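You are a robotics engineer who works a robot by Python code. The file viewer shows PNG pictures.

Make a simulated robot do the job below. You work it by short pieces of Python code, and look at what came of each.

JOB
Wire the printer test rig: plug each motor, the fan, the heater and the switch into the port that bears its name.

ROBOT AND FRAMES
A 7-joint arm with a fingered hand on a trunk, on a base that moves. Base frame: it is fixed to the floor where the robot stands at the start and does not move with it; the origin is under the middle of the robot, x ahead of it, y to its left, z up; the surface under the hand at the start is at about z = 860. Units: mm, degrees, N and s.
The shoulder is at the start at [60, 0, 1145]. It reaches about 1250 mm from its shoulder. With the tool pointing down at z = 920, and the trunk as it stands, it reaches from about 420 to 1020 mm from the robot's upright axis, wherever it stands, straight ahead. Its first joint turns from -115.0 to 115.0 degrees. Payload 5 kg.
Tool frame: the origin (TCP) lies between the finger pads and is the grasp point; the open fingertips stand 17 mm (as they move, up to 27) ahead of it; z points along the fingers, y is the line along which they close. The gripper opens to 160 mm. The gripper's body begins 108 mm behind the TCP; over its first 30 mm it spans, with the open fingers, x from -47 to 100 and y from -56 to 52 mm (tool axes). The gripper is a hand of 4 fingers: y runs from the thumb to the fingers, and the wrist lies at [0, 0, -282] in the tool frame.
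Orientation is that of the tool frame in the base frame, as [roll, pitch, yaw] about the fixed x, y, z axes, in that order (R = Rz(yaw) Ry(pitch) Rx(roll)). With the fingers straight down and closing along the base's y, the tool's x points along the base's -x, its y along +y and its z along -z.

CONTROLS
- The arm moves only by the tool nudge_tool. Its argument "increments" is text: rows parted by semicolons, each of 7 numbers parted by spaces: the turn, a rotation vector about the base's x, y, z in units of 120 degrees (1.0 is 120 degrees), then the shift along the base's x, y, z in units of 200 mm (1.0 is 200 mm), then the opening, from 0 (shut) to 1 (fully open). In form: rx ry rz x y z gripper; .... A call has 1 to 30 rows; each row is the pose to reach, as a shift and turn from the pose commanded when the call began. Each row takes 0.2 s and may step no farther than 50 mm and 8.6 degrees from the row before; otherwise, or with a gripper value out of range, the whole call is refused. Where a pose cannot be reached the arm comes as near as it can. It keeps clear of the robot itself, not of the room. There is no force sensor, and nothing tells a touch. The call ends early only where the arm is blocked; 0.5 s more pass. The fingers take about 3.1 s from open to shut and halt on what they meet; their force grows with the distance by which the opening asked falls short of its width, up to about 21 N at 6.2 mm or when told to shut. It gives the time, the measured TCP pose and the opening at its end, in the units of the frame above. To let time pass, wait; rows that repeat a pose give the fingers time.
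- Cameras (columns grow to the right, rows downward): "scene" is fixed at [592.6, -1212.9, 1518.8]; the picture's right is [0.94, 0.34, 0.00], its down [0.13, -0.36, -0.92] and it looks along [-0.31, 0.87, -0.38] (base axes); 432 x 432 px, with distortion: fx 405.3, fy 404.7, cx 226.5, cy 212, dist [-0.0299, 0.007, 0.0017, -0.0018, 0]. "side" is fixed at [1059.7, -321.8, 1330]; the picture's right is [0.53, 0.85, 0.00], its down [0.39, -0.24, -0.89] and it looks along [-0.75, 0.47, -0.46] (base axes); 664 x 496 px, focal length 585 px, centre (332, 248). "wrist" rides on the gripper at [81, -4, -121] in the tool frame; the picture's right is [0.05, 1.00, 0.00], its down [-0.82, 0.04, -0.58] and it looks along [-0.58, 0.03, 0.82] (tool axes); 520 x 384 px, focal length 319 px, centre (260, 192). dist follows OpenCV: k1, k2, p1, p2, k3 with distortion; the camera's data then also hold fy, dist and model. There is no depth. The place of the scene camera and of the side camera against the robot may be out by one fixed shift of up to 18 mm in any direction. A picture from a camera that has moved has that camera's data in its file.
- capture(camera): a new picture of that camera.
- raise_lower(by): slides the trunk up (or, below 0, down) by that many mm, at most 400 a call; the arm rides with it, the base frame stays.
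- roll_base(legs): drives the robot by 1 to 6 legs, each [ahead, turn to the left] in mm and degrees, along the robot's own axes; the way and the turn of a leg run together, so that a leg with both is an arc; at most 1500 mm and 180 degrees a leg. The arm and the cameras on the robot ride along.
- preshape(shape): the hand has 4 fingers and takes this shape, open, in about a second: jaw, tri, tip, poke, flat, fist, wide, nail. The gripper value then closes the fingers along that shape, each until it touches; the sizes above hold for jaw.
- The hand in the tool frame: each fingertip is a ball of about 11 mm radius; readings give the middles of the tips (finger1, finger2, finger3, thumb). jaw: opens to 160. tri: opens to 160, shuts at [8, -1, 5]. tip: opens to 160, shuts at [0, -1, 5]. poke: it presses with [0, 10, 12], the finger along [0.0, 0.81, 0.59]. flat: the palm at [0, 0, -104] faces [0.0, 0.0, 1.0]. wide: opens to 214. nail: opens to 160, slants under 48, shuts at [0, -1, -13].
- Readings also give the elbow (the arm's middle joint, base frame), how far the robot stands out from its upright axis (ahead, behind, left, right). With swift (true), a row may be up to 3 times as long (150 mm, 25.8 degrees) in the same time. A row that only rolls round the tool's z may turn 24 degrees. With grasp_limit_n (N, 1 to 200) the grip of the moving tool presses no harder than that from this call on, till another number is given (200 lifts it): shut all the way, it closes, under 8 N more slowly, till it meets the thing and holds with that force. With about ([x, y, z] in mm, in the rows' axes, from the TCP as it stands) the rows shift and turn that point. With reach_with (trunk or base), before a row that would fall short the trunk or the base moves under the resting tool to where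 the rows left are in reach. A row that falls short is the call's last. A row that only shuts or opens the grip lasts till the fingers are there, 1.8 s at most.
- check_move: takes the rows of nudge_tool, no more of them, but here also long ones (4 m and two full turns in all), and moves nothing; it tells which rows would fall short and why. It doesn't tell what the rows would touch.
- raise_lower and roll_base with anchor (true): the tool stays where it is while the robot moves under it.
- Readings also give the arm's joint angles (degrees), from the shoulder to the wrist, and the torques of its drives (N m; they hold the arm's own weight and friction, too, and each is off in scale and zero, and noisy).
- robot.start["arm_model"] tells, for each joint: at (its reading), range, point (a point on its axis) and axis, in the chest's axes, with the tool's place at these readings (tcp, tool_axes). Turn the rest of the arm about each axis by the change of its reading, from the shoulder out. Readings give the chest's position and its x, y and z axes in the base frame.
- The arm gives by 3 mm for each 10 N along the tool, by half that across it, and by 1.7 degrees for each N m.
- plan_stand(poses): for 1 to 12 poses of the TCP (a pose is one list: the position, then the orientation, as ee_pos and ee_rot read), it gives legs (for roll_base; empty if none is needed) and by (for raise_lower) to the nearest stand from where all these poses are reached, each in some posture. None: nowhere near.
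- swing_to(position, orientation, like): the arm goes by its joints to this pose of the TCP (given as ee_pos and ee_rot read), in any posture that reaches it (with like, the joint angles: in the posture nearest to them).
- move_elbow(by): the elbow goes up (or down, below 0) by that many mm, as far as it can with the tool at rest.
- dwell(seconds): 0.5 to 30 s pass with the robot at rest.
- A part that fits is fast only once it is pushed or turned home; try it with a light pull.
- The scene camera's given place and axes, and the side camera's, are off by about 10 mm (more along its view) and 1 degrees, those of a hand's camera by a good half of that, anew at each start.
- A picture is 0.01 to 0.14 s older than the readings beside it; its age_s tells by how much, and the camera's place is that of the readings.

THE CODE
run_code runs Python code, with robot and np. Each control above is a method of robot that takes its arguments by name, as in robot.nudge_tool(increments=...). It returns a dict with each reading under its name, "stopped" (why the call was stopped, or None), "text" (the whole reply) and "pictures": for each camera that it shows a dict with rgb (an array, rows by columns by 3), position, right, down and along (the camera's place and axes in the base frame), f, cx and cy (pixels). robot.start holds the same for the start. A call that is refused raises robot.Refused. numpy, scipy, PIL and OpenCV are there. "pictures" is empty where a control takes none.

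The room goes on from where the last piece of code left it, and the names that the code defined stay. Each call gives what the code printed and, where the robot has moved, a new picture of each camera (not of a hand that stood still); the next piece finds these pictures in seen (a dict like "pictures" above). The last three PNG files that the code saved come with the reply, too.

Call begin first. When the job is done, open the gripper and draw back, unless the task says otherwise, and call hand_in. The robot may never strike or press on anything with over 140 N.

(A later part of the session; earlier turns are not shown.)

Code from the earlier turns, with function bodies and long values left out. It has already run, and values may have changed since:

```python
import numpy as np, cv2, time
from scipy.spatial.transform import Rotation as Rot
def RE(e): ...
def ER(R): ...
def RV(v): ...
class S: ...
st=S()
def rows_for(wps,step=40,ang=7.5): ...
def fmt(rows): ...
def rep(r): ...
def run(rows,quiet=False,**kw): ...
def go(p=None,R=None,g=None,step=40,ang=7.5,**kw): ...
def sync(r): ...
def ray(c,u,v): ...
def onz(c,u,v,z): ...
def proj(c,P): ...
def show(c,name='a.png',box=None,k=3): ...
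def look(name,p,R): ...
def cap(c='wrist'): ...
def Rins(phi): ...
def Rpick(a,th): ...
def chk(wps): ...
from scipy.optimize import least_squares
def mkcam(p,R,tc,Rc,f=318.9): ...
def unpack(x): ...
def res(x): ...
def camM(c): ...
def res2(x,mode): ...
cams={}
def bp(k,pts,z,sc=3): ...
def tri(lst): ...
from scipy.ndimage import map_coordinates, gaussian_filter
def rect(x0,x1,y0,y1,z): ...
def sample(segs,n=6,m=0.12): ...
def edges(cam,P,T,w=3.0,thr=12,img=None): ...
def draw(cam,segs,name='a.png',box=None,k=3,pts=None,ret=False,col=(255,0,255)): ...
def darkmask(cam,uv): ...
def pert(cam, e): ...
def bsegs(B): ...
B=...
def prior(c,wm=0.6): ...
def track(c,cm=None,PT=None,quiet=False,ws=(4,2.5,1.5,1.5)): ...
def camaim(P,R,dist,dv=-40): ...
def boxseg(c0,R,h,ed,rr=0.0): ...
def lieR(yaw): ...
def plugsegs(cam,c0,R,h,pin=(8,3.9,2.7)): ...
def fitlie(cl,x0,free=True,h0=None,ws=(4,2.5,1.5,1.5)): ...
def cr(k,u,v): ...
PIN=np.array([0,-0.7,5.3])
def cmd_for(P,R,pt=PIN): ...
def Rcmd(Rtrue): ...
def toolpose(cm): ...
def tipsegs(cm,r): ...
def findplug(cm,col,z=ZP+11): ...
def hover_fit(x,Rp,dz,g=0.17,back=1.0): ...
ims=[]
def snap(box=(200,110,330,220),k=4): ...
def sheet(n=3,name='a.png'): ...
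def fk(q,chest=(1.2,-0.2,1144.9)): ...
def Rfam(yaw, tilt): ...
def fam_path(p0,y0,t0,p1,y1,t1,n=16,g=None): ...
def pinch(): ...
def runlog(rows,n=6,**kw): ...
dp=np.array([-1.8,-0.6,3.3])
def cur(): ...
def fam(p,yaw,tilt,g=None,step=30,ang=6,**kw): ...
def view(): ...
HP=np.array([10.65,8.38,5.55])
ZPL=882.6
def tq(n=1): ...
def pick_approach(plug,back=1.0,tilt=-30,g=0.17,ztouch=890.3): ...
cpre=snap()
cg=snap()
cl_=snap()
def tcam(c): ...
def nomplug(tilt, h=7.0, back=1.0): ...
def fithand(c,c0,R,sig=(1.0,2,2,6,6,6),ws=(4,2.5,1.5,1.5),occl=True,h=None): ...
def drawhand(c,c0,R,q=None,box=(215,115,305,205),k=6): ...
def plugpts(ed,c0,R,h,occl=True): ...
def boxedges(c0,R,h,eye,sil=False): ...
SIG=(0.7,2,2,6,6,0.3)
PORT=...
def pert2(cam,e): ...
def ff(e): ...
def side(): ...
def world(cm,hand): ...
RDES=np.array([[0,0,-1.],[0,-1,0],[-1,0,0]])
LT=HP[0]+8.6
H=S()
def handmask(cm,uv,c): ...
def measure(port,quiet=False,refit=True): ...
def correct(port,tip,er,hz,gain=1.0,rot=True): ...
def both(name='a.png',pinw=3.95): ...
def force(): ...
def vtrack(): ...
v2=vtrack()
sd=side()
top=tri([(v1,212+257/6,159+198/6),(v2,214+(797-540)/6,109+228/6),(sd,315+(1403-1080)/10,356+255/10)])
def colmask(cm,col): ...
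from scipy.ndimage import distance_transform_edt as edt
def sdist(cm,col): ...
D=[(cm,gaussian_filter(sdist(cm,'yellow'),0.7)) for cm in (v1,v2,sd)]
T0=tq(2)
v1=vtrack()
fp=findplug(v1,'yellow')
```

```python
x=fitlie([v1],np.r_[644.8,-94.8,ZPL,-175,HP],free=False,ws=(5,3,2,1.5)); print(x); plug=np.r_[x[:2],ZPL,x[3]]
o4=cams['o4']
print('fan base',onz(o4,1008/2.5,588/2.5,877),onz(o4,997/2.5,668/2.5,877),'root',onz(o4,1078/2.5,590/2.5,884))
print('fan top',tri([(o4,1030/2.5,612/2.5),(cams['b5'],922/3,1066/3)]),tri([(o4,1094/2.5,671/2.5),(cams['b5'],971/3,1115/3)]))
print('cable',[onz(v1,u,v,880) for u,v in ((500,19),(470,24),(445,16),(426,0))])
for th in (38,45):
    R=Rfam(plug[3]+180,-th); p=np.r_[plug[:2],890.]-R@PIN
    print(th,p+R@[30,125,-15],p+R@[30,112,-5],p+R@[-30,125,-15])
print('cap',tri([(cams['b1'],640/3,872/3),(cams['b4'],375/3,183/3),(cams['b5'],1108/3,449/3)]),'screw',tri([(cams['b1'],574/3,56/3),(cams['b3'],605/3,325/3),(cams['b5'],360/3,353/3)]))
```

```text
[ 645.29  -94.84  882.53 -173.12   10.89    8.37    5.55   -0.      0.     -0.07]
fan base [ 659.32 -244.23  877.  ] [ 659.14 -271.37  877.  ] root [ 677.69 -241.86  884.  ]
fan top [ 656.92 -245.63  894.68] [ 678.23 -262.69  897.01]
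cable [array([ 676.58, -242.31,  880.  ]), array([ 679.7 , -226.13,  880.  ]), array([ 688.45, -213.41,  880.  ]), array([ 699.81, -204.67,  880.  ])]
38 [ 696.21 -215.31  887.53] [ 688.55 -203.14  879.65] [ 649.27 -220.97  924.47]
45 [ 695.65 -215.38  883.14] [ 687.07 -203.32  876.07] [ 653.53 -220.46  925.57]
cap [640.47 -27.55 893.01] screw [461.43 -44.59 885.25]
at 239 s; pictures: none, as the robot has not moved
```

```python
def pick_approach(plug,back=1.0,tilt=-45,g=0.17,ztouch=889.5,Fpress=6.5,pre=True):
    yaw=((plug[3]+180)+180)%360-180
    a=lieR(plug[3])[:,0]; w=lieR(plug[3])[:,1]; t=plug[:3]-back*a; t[2]=ztouch
    if pre: fam(t+[0,0,45],yaw,tilt,g=g,quiet=True)
    fam(t+[0,0,11],yaw,tilt,step=15,quiet=True)
    cm=view(); xn=fitlie([cm],np.r_[plug,HP],free=False,ws=(6,4,2.5,1.5)); p_,R_=toolpose(cm); pv=p_+R_@PIN
    off=xn[:3]-pv; print('plug rel pinch (a,w,z)',off@a,off@w,off[2],'yaw',xn[3]-plug[3],'ee-cmd',st.last['ee_pos']-st.p-dp)
    ims.append(draw(cm,plugsegs(cm,xn[:3],lieR(xn[3]),HP),box=(200,100,330,210),k=4,ret=True))
    t=t+w*np.clip(off@w,-4,4); T0=tq(3); lev=0.287*np.sin(np.radians(abs(tilt)))
    fam(t+[0,0,4],yaw,tilt,quiet=True)
    for dz in np.arange(2.5,-5.1,-1.0):
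        r=fam(t+[0,0,dz],yaw,tilt,quiet=True); d=tq(2)-T0; F=abs(d[5])/lev; print('  ',dz,d[4:],'F %.1f'%F,r['ee_pos'][2])
        if F>Fpress: break
    return t,yaw
def grip_lift():
    global cpre,cg,cl_
    cpre=snap()
    r=go(g=0.0,grasp_limit_n=4,quiet=True); cg=snap()
    for dz in (2,2,2,4): r=go(st.p+[0,0,dz],quiet=True)
    r=robot.dwell(seconds=0.5); print(r['finger_gap'],r['fingertips']); cl_=snap()
t,yaw=pick_approach(plug,tilt=-43)
grip_lift(); sheet(2)
```

```text
plug rel pinch (a,w,z) 1.8523524375449336 0.3771816695928589 -18.33933751866448 yaw 0.22457466961245132 ee-cmd [ 0.65 -0.62  0.62]
   2.5 [ 0.1  -0.24  0.04] F 1.2 895.2
   1.5 [ 0.27 -0.2  -0.05] F 1.0 895.1
   0.5 [ 0.17 -0.55 -0.1 ] F 2.8 895.3
   -0.5 [ 0.32 -0.95 -0.15] F 4.9 894.4
   -1.5 [ 0.38 -1.18 -0.07] F 6.0 894.4
   -2.5 [ 0.28 -1.91 -0.11] F 9.7 894.5
9.4 [[29.9, 111.9, -5.3], [0.1, 15.4, 7.4], [-29.8, 105.7, -0.7], [-0.4, -20.3, 4.8]]
at 259 s; pictures: scene, wrist, side, a.png
```

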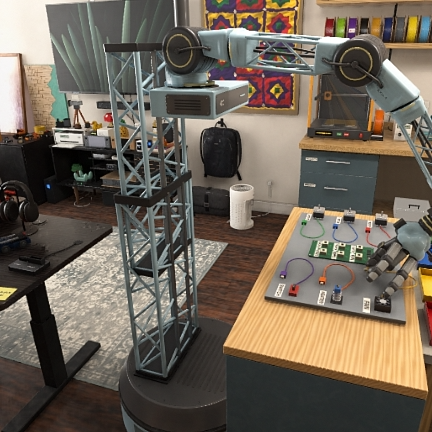

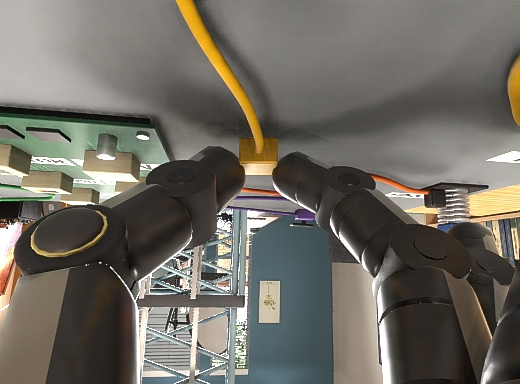

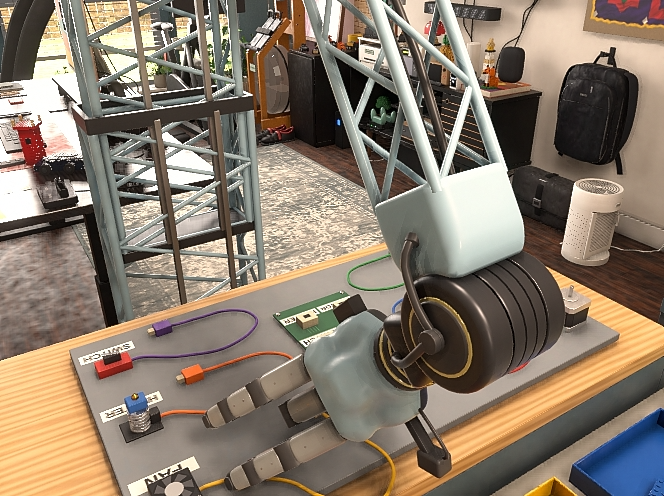

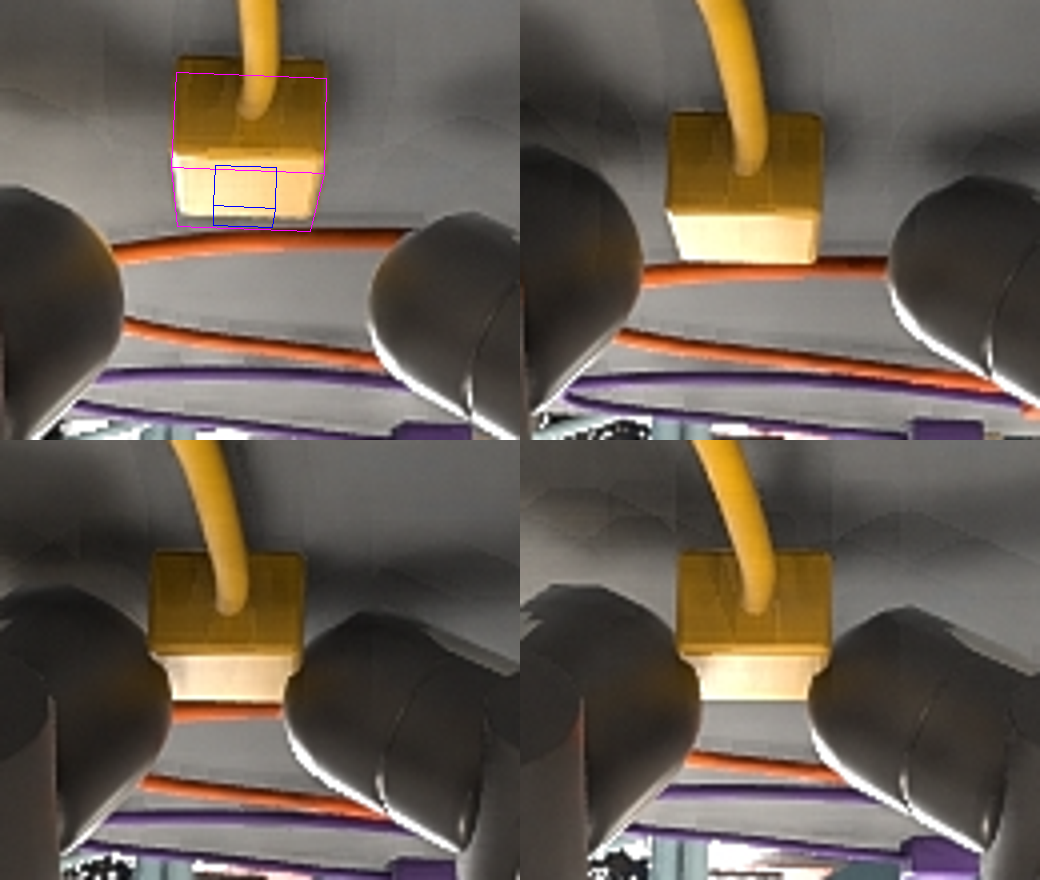

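```python
c0,Rh=nomplug(-43,h=8.0,back=1.5)
c0n,Rhn,x,q=fithand(cpre,c0,Rh,(1,3,2,6,6,6),occl=False,ws=(6,4,2.5,1.5)); print(x); drawhand(cpre,c0n,Rhn,q)
Rh=Rh@RV([0,0,x[5]*0.7]); c0n,Rhn,x,q=fithand(cl_,c0,Rh,SIG); print(x); drawhand(cl_,c0n,Rhn,q)
H.ref=(c0n,Rhn); H.cur=H.ref
p0,y0,t0=cur()
fam([p0[0]-5,p0[1]+5,926],y0-5,-43,step=8,ang=4,quiet=True)
r=fam([555,-23,926],-90,-43,step=8,ang=4)
def measure_ped(P,quiet=False,sig=(0.15,2,2,6,6,0.1),occl=True):
    robot.dwell(seconds=0.5); c=cap(); cm=track(c,quiet=quiet)
    c0n,Rhn,x,q=fithand(c,*H.cur,sig,ws=(4,2.5,1.5,1.5),occl=occl); H.cur=(c0n,Rhn); H.q=q
    cw,Rw=world(cm,H.cur); H.c,H.cm,H.cw,H.Rw=c,cm,cw,Rw
    d=Rhn.T@(c0n-PIN); print('centre-ped',cw-P,'ypr',Rot.from_matrix(Rw).as_euler('ZYX',degrees=True),'rel pinch',d,'gap',st.last['finger_gap'])
    return cw-P
measure_ped(PORT['S']); drawhand(H.c,*H.cur,H.q); sheet(); draw(H.cm,bsegs(B),'b.png',k=2.5)
```

```text
[ 0.69 -1.66 -1.04  0.18 -1.95  3.12]
[-1.4  -0.68 -0.37 -1.39  1.59  0.  ]
t 265.6 pos [553.6, -29.1, 929.9] rot [179.8, 43.0, -90.4] gap 8.9 stop None q [43.5, 76.7, 21.3, 106.0, 31.5, 27.5, 115.1]
track [ 0.52 -4.24  1.68 -0.21 -0.08 -0.19] 186 med 0.23436590927115114
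centre-ped [ 0.65 -7.05 22.95] ypr [91.93 -1.47 -2.27] rel pinch [-0.16 -0.39 -9.09] gap 8.9
at 266 s; pictures: scene, wrist, side, a.png, b.png
```

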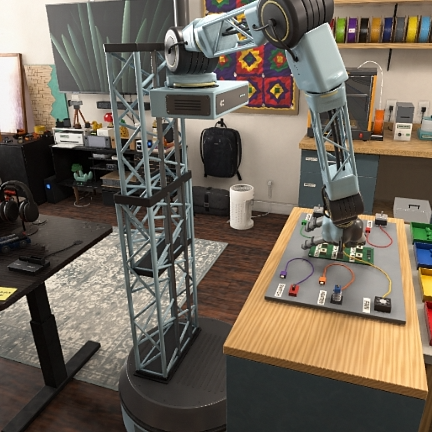

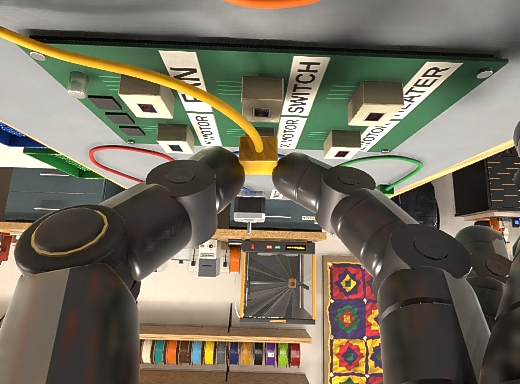

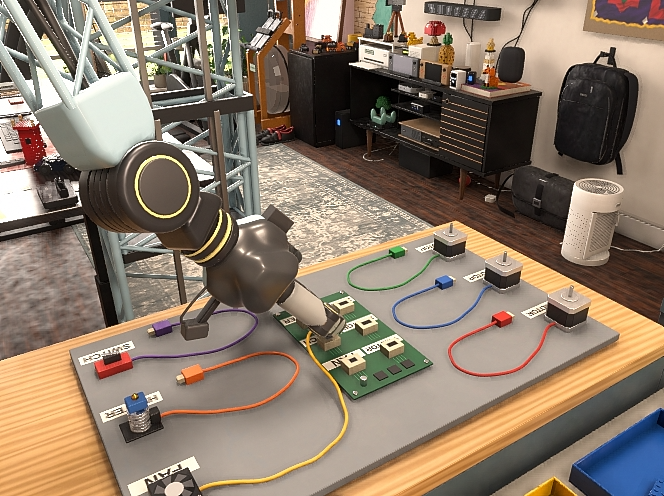

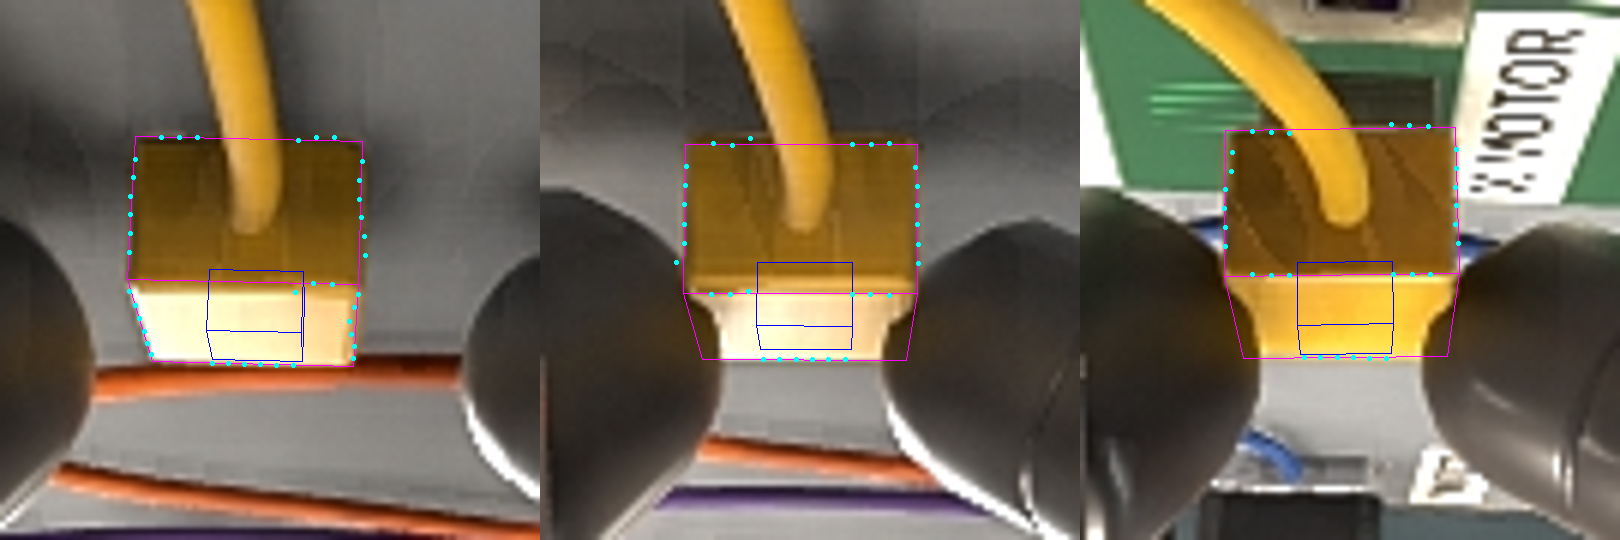

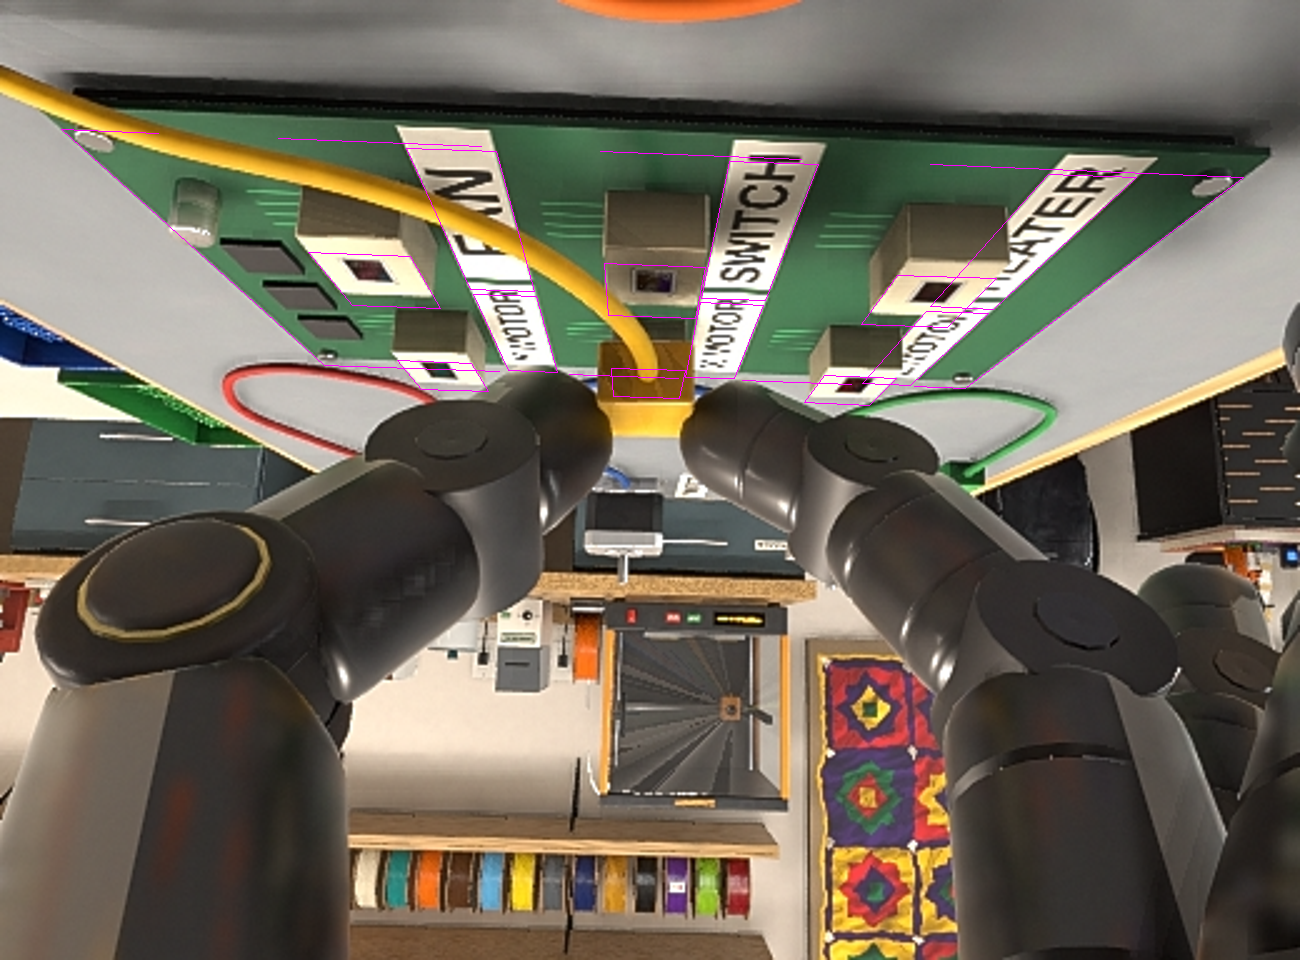

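```python
fam([555,-21.0,913],-90,-43,step=5,quiet=True); T0=tq(3); snap(box=(200,100,330,210)); print(st.last['ee_pos'])
for z in (910,908,906,904,902.5,901.3):
    r=fam([555,-21.0,z],-90,-43,step=5,quiet=True); d=tq(1)-T0; print(z,d[4:],'F %.1f'%(abs(d[5])/0.196),r['ee_pos'],r['finger_gap'])
    if z in (908,906,904,902.5,901.3): snap(box=(200,100,330,210))
    if abs(d[5])/0.196>14: break
sheet()
```

```text
[555.8, -26.3, 915.4]
910 [-0.06 -0.18  0.05] F 0.9 [554.3, -26.3, 912.6] 8.9
908 [-0.15 -0.69 -0.12] F 3.5 [554.8, -24.6, 912.4] 9.0
906 [-0.45 -1.76 -0.06] F 9.0 [553.9, -26.1, 913.2] 10.3
!!! 8.139421469547027 t: 271.9
ee_pos: [553.6, -24.6, 912.3]
ee_rot: [179.9, 43.2, -90.1]
finger_gap: 10.8
shape: tip
fingertips: [[30.0, 105.2, -1.1], [0.1, 15.4, 7.4], [-30.2, 105.5, -1.0], [-0.2, -20.0, 3.9]]
joint angles: [43.2, 79.0, 21.0, 104.2, 31.5, 27.5, 114.2]
joint torques: [0.61, -26.55, 2.23, -1.29, -0.05, -0.81, 0.32]
elbow: [431.2, -329.8, 1550.5]
joints allow a turn about the tool's z of: [80.0, -290.0]
trunk travel left (down, up): [-848.0, 142.0]
robot x, y, heading: [3.7, -2.1, 0.2]
stands out: [630.0, 310.0, 350.0, 422.0]
chest position: [0.5, -0.7, 1493.6]
chest axes: [[1.0, -0.0001, 0.0003], [0.0001, 1.0, 0.0001], [-0.0003, -0.0001, 1.0]]
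Traceback (most recent call last):
  File "code40", line 4, in <module>
    r=fam([555,-21.0,z],-90,-43,step=5,quiet=True); d=tq(1)-T0; print(z,d[4:],'F %.1f'%(abs(d[5])/0.196),r['ee_pos'],r['finger_gap'])
  File "code23", line 8, in fam
    return run(rows_for(fam_path(p0,y0,t0,p,yaw,tilt,n,g),step=49,ang=8.5),**kw)
  File "code2", line 41, in run
    raise RuntimeError('stopped')
RuntimeError: stopped
at 272 s; pictures: scene, wrist, side
```

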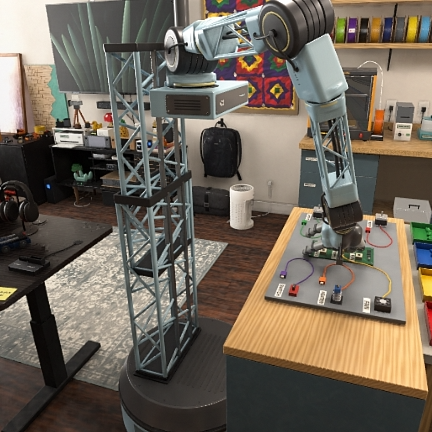

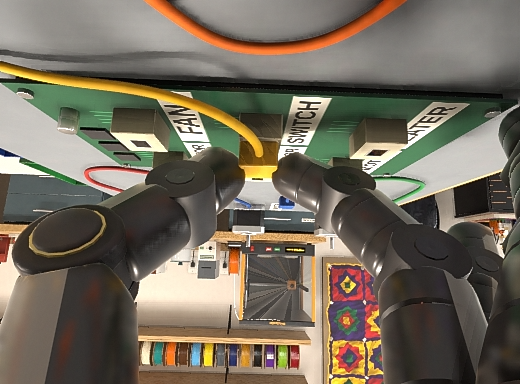

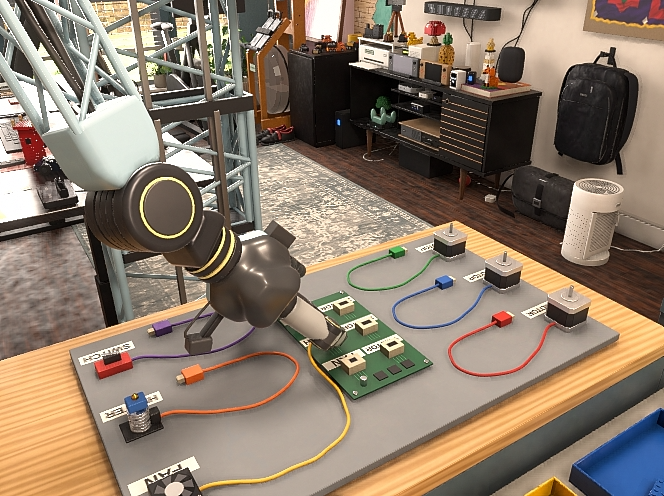

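```python
def run(rows,quiet=False,**kw):
    r=None
    for i in range(0,len(rows),30):
        ch=rows[i:i+30]
        r=robot.nudge_tool(increments=fmt(ch),**kw); st.last=r
        st.p,st.R,st.g=ch[-1][0].copy(),ch[-1][1].copy(),ch[-1][2]
        err=np.linalg.norm(np.array(r['ee_pos'])-st.p-dp)
        if r['stopped'] or err>14 or 'short' in r['text']:
            print('!!!',err,r['text']); raise RuntimeError('stopped')
    if not quiet: rep(r)
    return r
st.R=Rcmd(Rfam(-90,-43)); st.p=cmd_for([555,-21.0,904],st.R)
ims.clear()
r=fam([555,-21.0,906.5],-90,-43,quiet=True); d=tq(1)-T0; print(d[4:],r['ee_pos']); snap(box=(200,100,330,210))
r=go(g=0.098,quiet=True); d=tq(1)-T0; print(d[4:],r['ee_pos'],r['finger_gap']); snap(box=(200,100,330,210))
for z in (904.5,902.8,901.3):
    r=fam([555,-21.0,z],-90,-43,step=5,quiet=True); d=tq(1)-T0; print(z,d[4:],'F %.1f'%(abs(d[5])/0.196),r['ee_pos'],r['finger_gap'])
    snap(box=(200,100,330,210))
    if abs(d[5])/0.196>10: break
sheet()
```

```text
[-0.2  -1.18 -0.03] [553.9, -24.5, 912.7]
[-0.   -0.17 -0.06] [555.7, -24.6, 909.7] 13.9
904.5 [ 0.01 -0.23 -0.06] F 1.2 [554.7, -25.2, 908.7] 14.7
902.8 [-0.13 -0.44 -0.14] F 2.2 [553.9, -25.3, 905.5] 14.8
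901.3 [-0.02 -0.72 -0.22] F 3.7 [553.7, -25.1, 905.2] 14.8
at 278 s; pictures: scene, wrist, side, a.png
```

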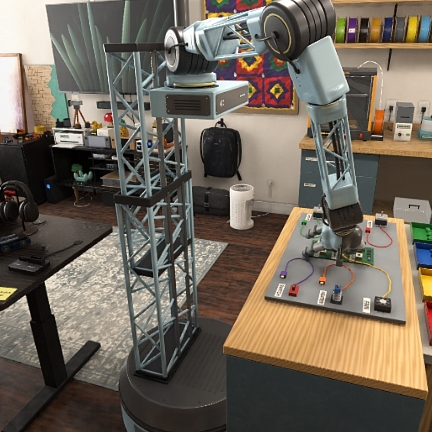

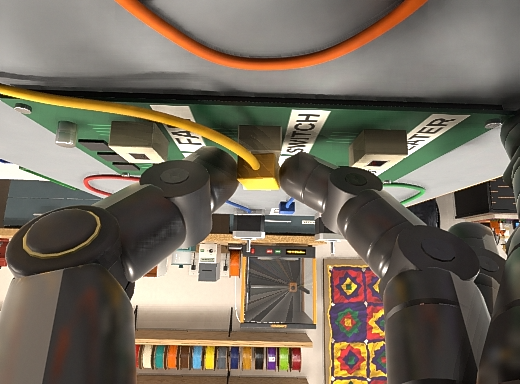

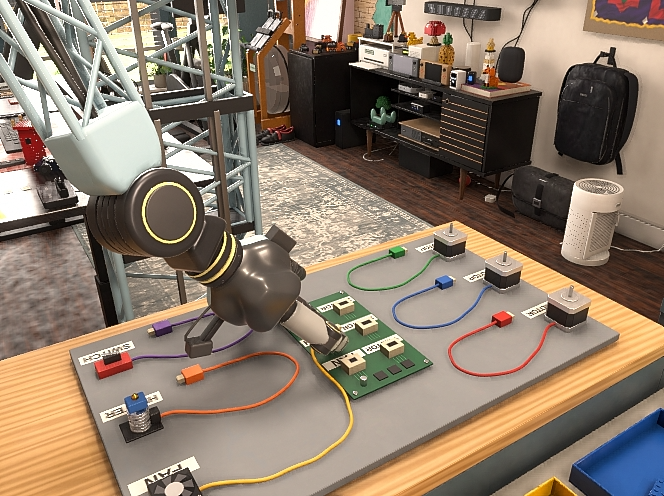

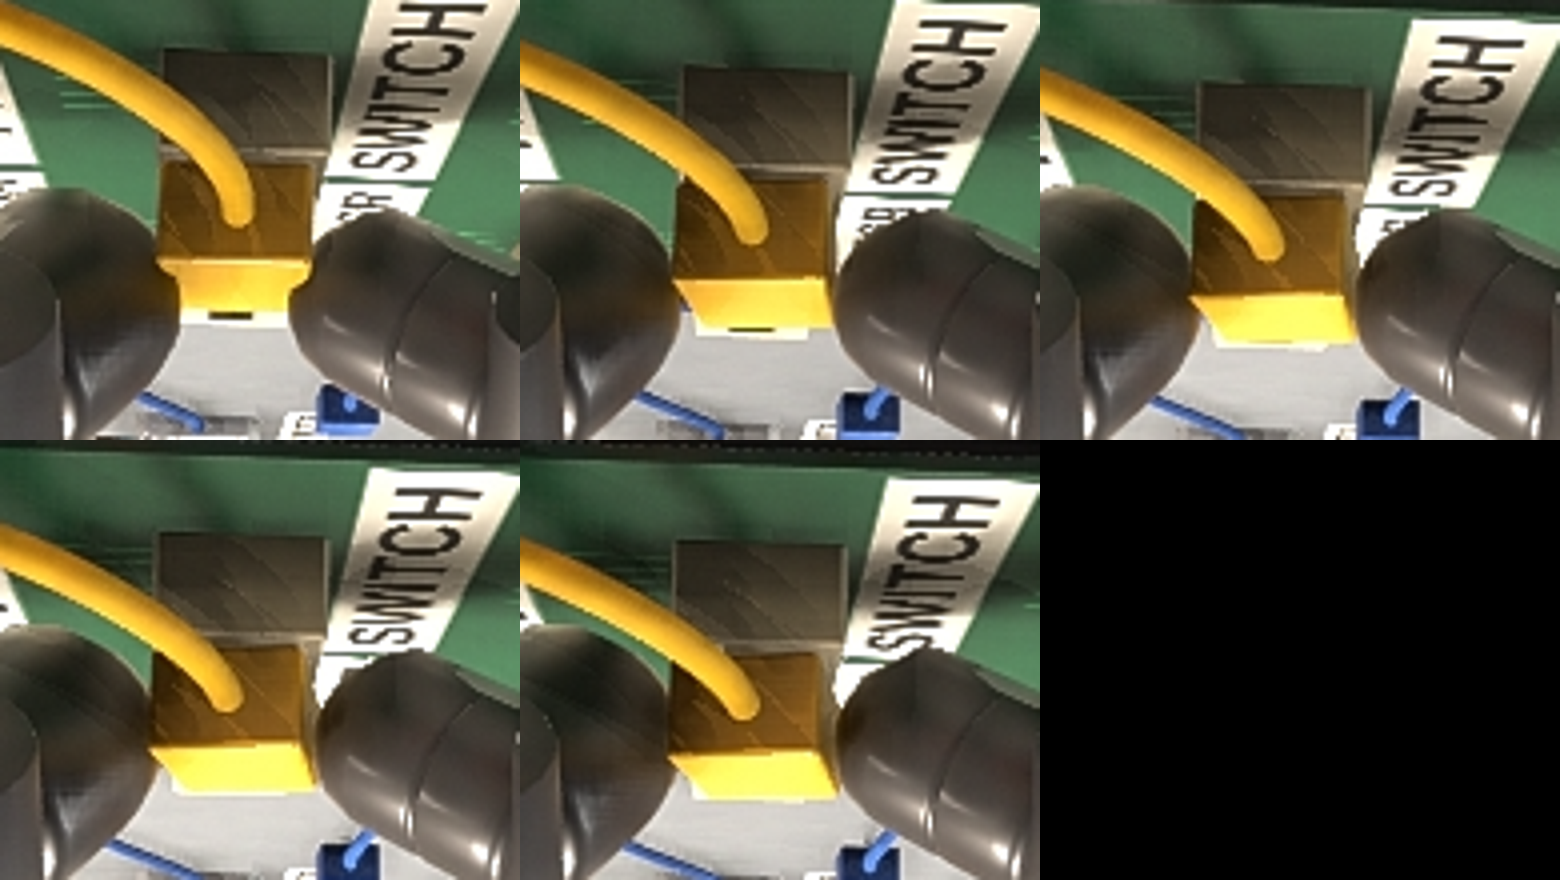

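```python
r=fam([555.4,-21.0,902.0],-85,-43,step=5,quiet=True); snap(box=(200,100,330,210))
r=go(g=0.04,grasp_limit_n=6,quiet=True); robot.dwell(seconds=0.5); snap(box=(200,100,330,210))
r=fam([555.4,-21.0,912.0],-85,-43,step=3,quiet=True); snap(box=(200,100,330,210))
r=fam([555.4,-21.0,924.0],-85,-43,step=5,quiet=True)
r=go(g=0.04,grasp_limit_n=16,quiet=True); r=robot.dwell(seconds=1.5); print(r['finger_gap'],r['fingertips']); c=snap(box=(200,100,330,210))
sheet(4,'b.png') if False else sheet(2,'b.png')
c0,Rh=nomplug(-43,h=0.5,back=0.5)
c0n,Rhn,x,q=fithand(c,c0,Rh@RV([0,0,4]),(2,3,3,6,6,8),occl=False,ws=(6,4,2.5,1.5)); print(x); drawhand(c,c0n,Rhn,q,k=9); sheet()
```

```text
13.9 [[29.7, 94.6, 4.7], [-0.5, 15.8, 5.9], [-30.0, 94.7, 3.8], [-0.3, -19.3, 2.8]]
[ 1.04 -0.13 -0.58 -3.42 -3.19  1.13]
at 284 s; pictures: scene, wrist, side, b.png, a.png
```

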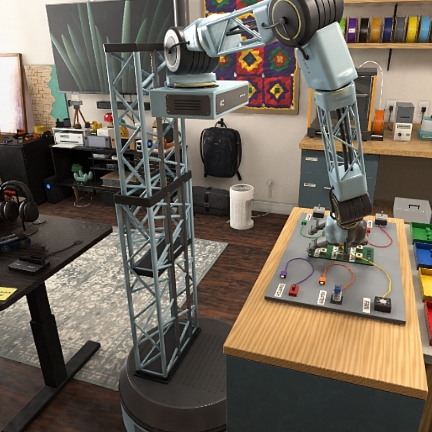

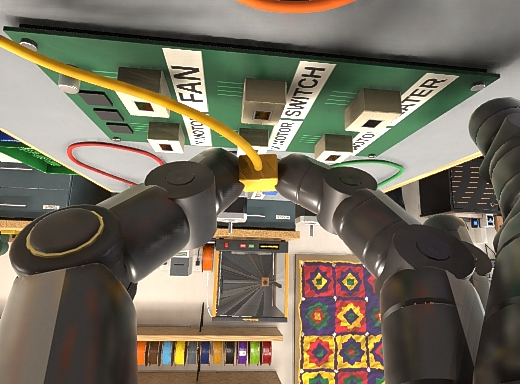

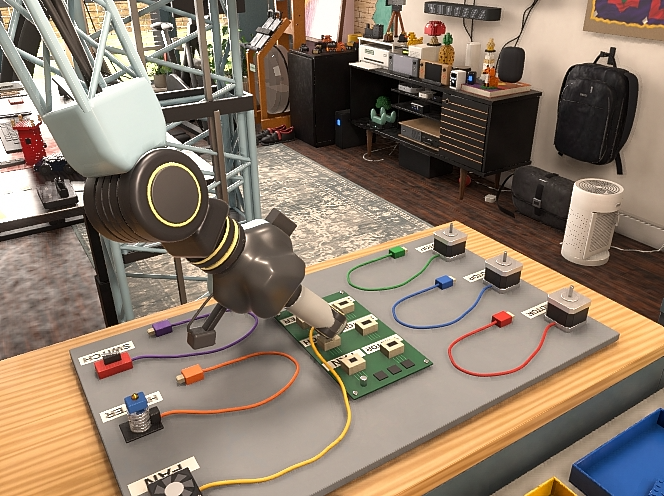

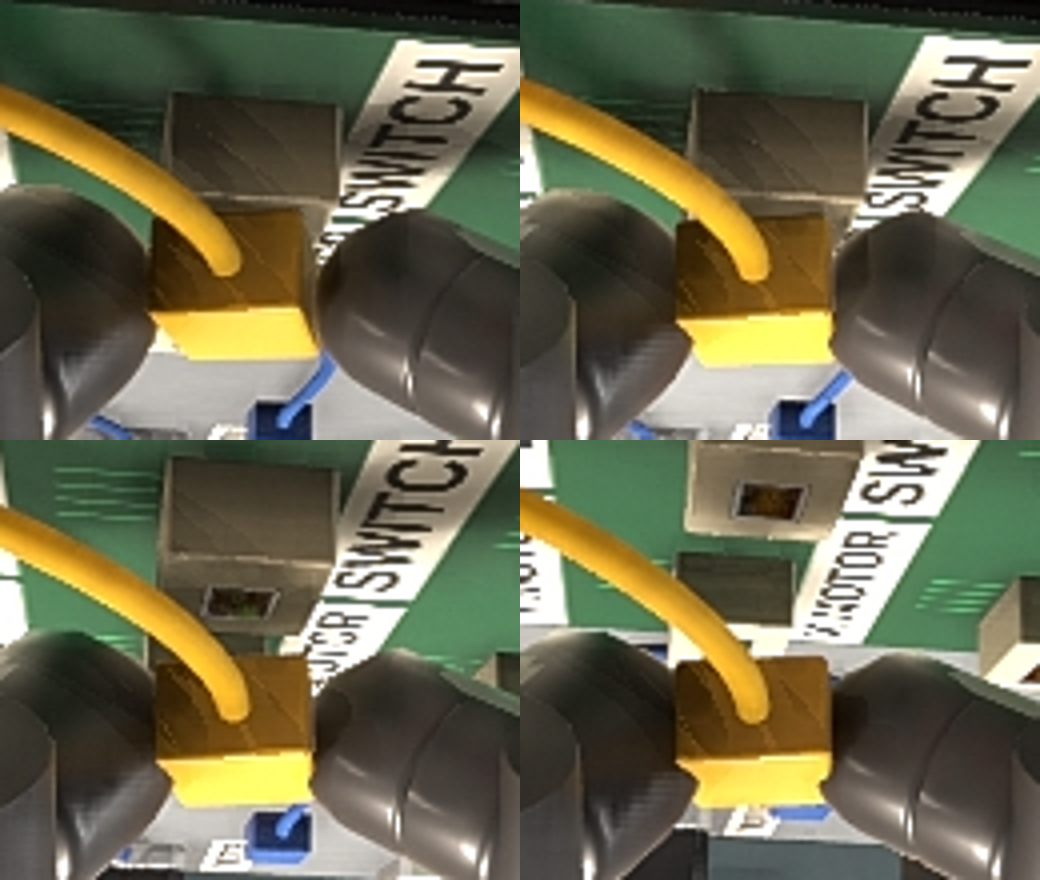

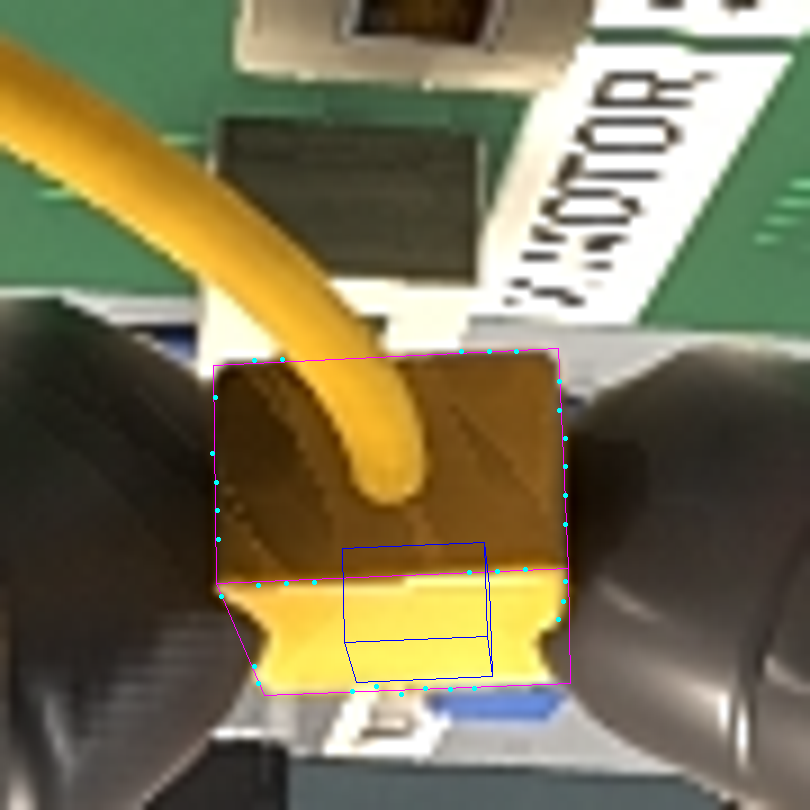

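```python
H.ref=(c0n,Rhn); H.cur=H.ref
fam([560,-21,945],-80,-35,step=10,ang=4,quiet=True)
r=fam([608,-21.6,940],0,46,step=10,ang=4)
def fit2(c,cm,sd,cur0,sig=(1.0,2,2,5,5,3),pinw=3.95,ws=(2.5,1.5,1.2)):
    # joint fit of the plug's pose (tool frame) in the wrist picture and the side picture
    c0,R=cur0; tcm=tcam(c); x=np.zeros(6); pose=lambda x:(c0+R@x[:3],R@RV(x[3:]))
    def sp(ed,x):
        cw,Rw=world(cm,pose(x)); return sample(boxseg(cw,Rw,HP,ed),6,.15)
    for w in ws:
        ed=boxedges(*pose(x),HP,tcm['position']); P_,T_=plugpts(ed,*pose(x),HP,True); q,n,ok=edges(tcm,P_,T_,w,thr=15)
        ed2=boxedges(*world(cm,pose(x)),HP,sd['position']); P2,T2=sp(ed2,x); q2,n2,ok2=edges(sd,P2,T2,max(1.0,w*0.6),thr=30)
        ff=lambda x: np.r_[((proj(tcm,plugpts(ed,*pose(x),HP,True)[0])-q)*n).sum(1)[ok]/0.5,((proj(sd,sp(ed2,x)[0])-q2)*n2).sum(1)[ok2]/0.25,x/np.array(sig)]
        so=least_squares(ff,x,loss='cauchy'); x=so.x
    return (*pose(x),x,q[ok],q2[ok2])
def measure2(port,pinw=3.95,draw_=True,sig=(1.0,2,2,5,5,3)):
    robot.dwell(seconds=0.5); c=cap(); cm=track(c,quiet=True); sd=side()
    c0n,Rhn,x,q,q2=fit2(c,cm,sd,H.cur,sig); H.cur=(c0n,Rhn); cw,Rw=world(cm,H.cur); tip=cw+Rw[:,0]*LT
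    er=Rot.from_matrix(Rw@RDES.T).as_rotvec(degrees=True); H.c,H.cm,H.cw,H.Rw=c,cm,cw,Rw; p_,R_=toolpose(cm)
    print('tip',tip-PORT[port],'ang',er,'| inhand',H.ref[1].T@(c0n-H.ref[0]),Rot.from_matrix(H.ref[1].T@Rhn).as_rotvec(degrees=True),'| tool-cmd',p_-st.p-dp)
    if draw_:
        u,v=proj(sd,cw).astype(int)
        ims.append(draw(sd,plugsegs(sd,cw,Rw,HP,(8.6,pinw,2.7)),box=(u-30,v-25,u+30,v+35),k=10,ret=True,pts=q2))
        ims.append(draw(cm,plugsegs(cm,cw,Rw,HP,(8.6,pinw,2.7))+[(a,b,(255,0,0)) for a,b in bsegs(B)],box=(210,125,310,225),k=6,ret=True,pts=q))
    return tip,er
tip,er=measure2('F'); sheet(2)
```

```text
t 291.5 pos [604.5, -22.8, 942.6] rot [-179.8, -45.7, -0.1] gap 13.9 stop None q [-11.4, 77.4, -12.1, 128.7, -2.3, -70.9, 105.4]
tip [-2.22 -1.72 26.26] ang [-3.98  4.88  3.12] | inhand [-2.05  0.07  0.52] [ 0.12 -0.38 -0.98] | tool-cmd [ 0.48 -0.5   0.6 ]
at 292 s; pictures: scene, wrist, side, a.png
```

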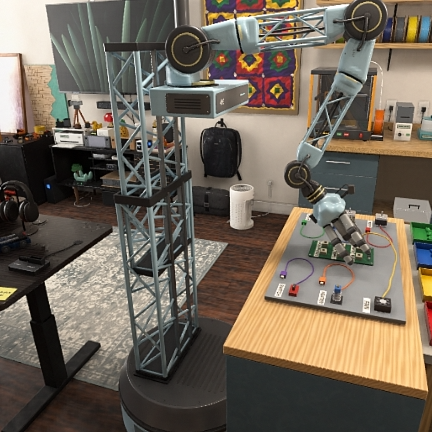

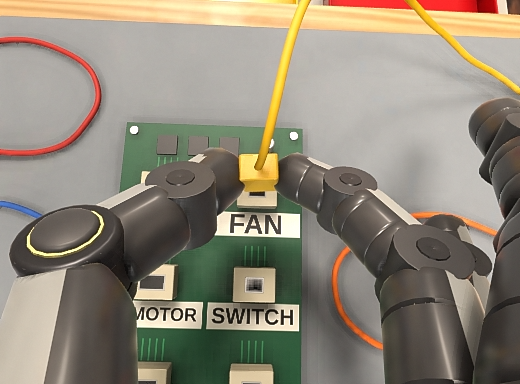

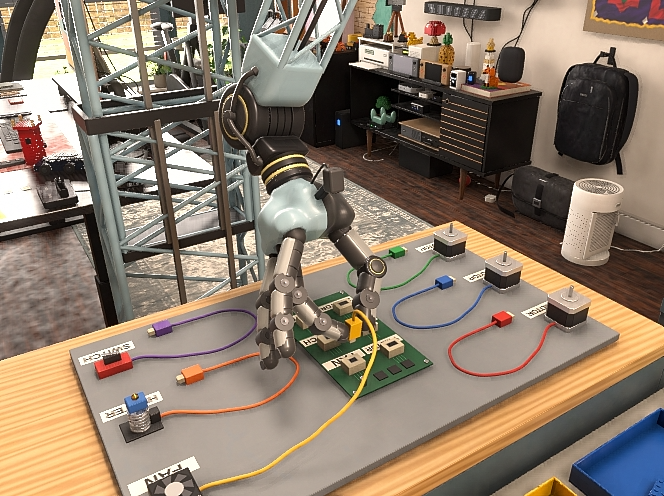

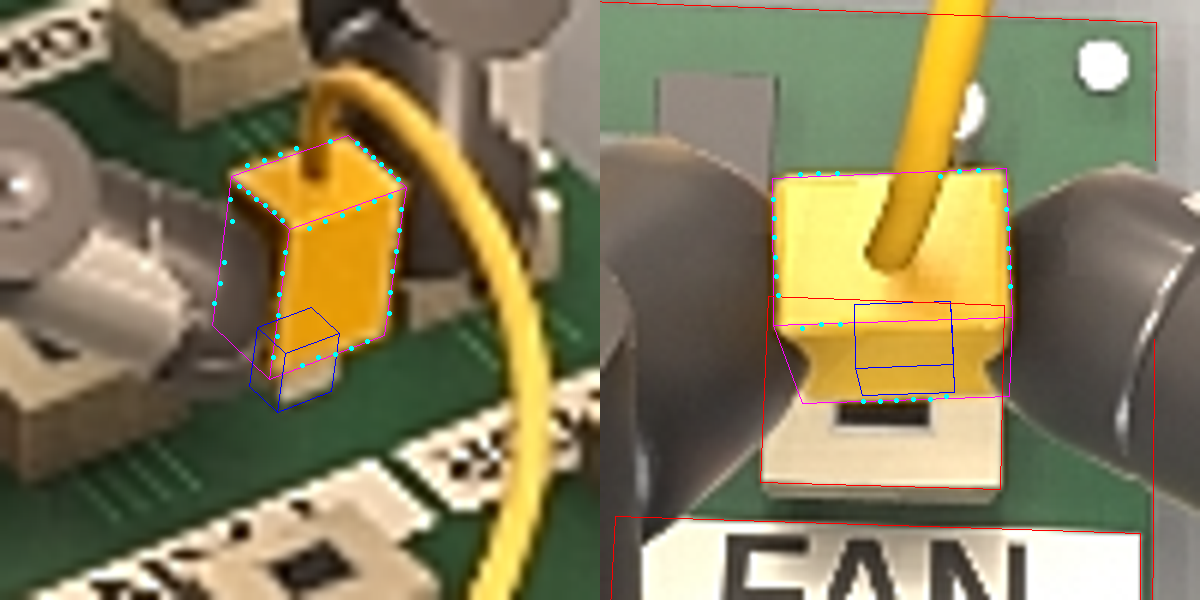

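```python
go(g=0.04,grasp_limit_n=9,quiet=True)
correct('F',tip,er-np.array([-0.8,0.8,0]),9); tip,er=measure2('F',draw_=False)
correct('F',tip,er-np.array([-0.8,0.8,0]),3); tip,er=measure2('F',draw_=False)
correct('F',tip,er,2,rot=False,gain=0.8); tip,er=measure2('F')
sheet(2); print(st.last['fingertips'],cur())
```

```text
tip [0.26 0.01 8.82] ang [-1.16  1.26 -0.41] | inhand [-1.85  0.01  0.17] [ 0.55 -0.61 -0.62] | tool-cmd [ 0.56 -0.41  0.64]
tip [ 0.94 -0.81  2.81] ang [0.04 0.11 0.3 ] | inhand [-1.77 -0.09  0.18] [ 0.34 -0.45 -1.51] | tool-cmd [ 1.25 -1.61  0.49]
tip [-0.46  0.3   2.97] ang [-0.95 -0.39  0.08] | inhand [-2.15  0.14  0.24] [ 0.53  0.09 -0.43] | tool-cmd [ 0.5  -0.61  0.91]
[[29.7, 94.6, 4.7], [-0.3, 15.8, 6.4], [-30.4, 94.7, 3.9], [-0.9, -20.1, 3.7]] (array([607.77, -20.42, 916.32]), np.float64(-2.5497104083908586), np.float64(50.4958794540454))
at 297 s; pictures: scene, wrist, side, a.png
```

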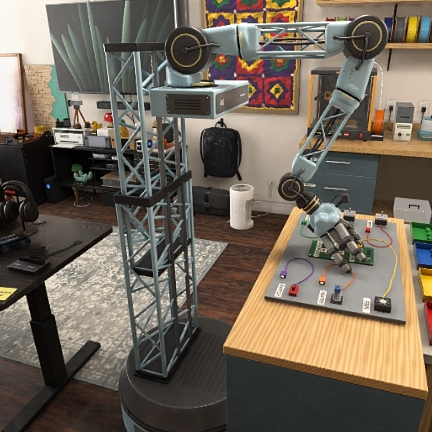

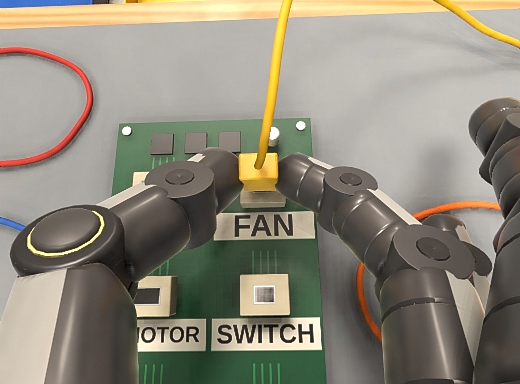

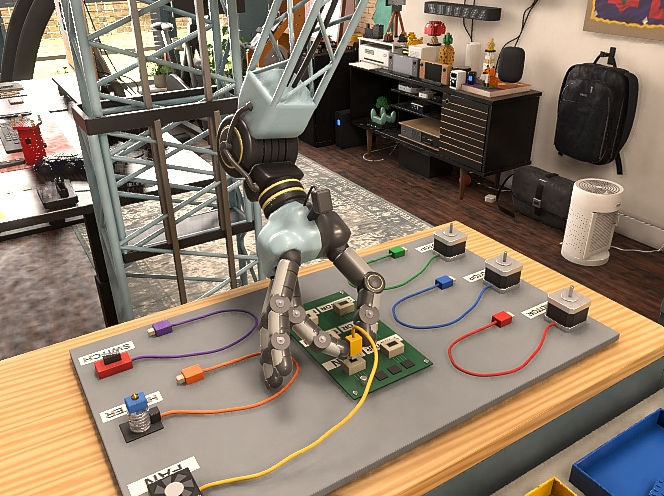

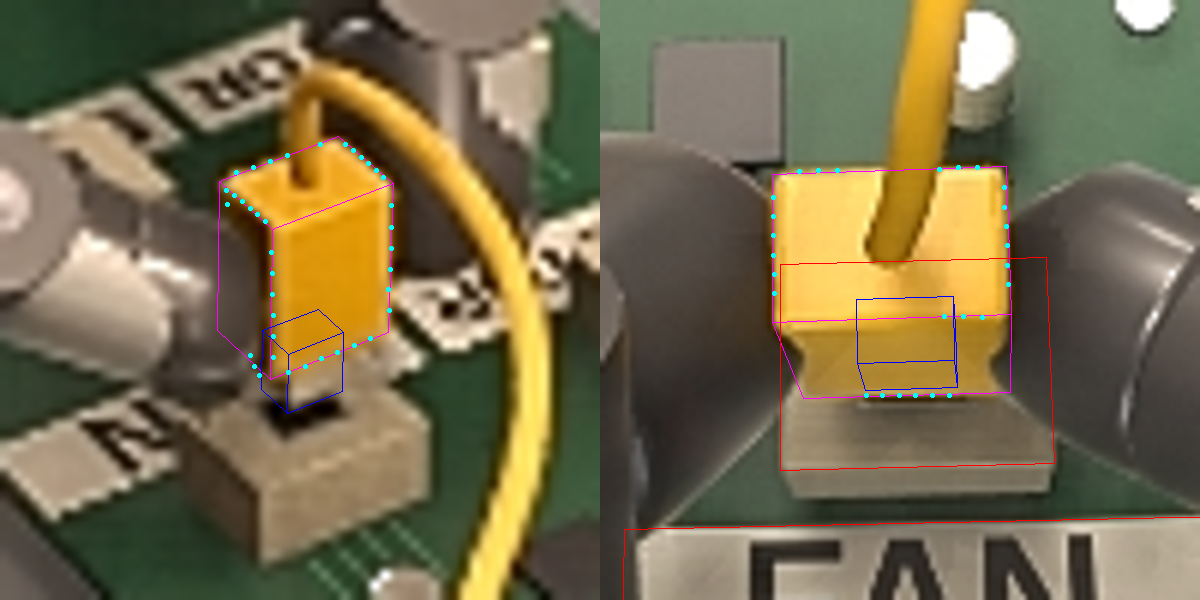

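```python
T0=tq(3)
def lever(): 
    R=st.R; return 0.287*np.hypot(R[0,2],R[1,2])
def push(port,n,step=1.5,Fmax=8,pinw=3.95,tip0=None):
    tip=tip0
    for k in range(n):
        e=tip-PORT[port]; dxy=-np.clip(e[:2]*0.4,-.4,.4) if e[2]>0.3 else np.zeros(2)
        go(st.p+[*dxy,-step],quiet=True); tip,er=measure2(port,pinw,draw_=False); r=robot.dwell(seconds=0.5); d=np.array(r['joint torques'])-T0; F=d[5]/lever()
        print('      tq',d[4:],'F %.1f'%F,'gap',r['finger_gap'],'spare',r['fingertips'][2])
        if abs(F)>Fmax or r['finger_gap']<8 or (tip-PORT[port])[2]<-8.3: break
    return tip
tip=push('F',6,tip0=tip)
tip,er=measure2('F'); sheet(2)
```

```text
tip [-0.22  0.59  1.2 ] ang [-0.89 -1.08  2.44] | inhand [-1.96  0.03  0.34] [-1.81  0.8  -0.6 ] | tool-cmd [ 0.41 -0.32  0.83]
      tq [-0.02  0.25  0.12] F 1.1 gap 13.0 spare [-30.4, 94.7, 3.9]
tip [-0.58  0.53  0.64] ang [-0.54  0.28 -0.27] | inhand [-1.93 -0.03  0.21] [ 0.89 -0.48 -1.23] | tool-cmd [ 0.31 -0.3   1.82]
      tq [-0.47  0.75  0.18] F 3.4 gap 13.0 spare [-30.4, 94.7, 3.9]
tip [-0.55  0.56  0.2 ] ang [-0.66  0.3  -0.07] | inhand [-2.02 -0.07  0.22] [ 0.69 -0.39 -1.33] | tool-cmd [ 0.12 -0.04  2.81]
      tq [-0.46  1.04  0.26] F 4.7 gap 13.0 spare [-30.4, 94.7, 3.9]
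tip [-0.48  0.32 -0.2 ] ang [-0.69  0.24 -0.42] | inhand [-2.18 -0.1   0.22] [ 0.99 -0.27 -1.52] | tool-cmd [ 0.18 -0.3   3.76]
      tq [-0.01  1.85  0.36] F 8.4 gap 13.0 spare [-30.4, 94.7, 3.9]
tip [-0.51  0.48 -0.26] ang [-0.29  0.36 -0.49] | inhand [-2.1  -0.14  0.2 ] [ 1.04 -0.42 -1.94] | tool-cmd [ 0.18 -0.32  3.79]
at 304 s; pictures: scene, wrist, side, a.png
```

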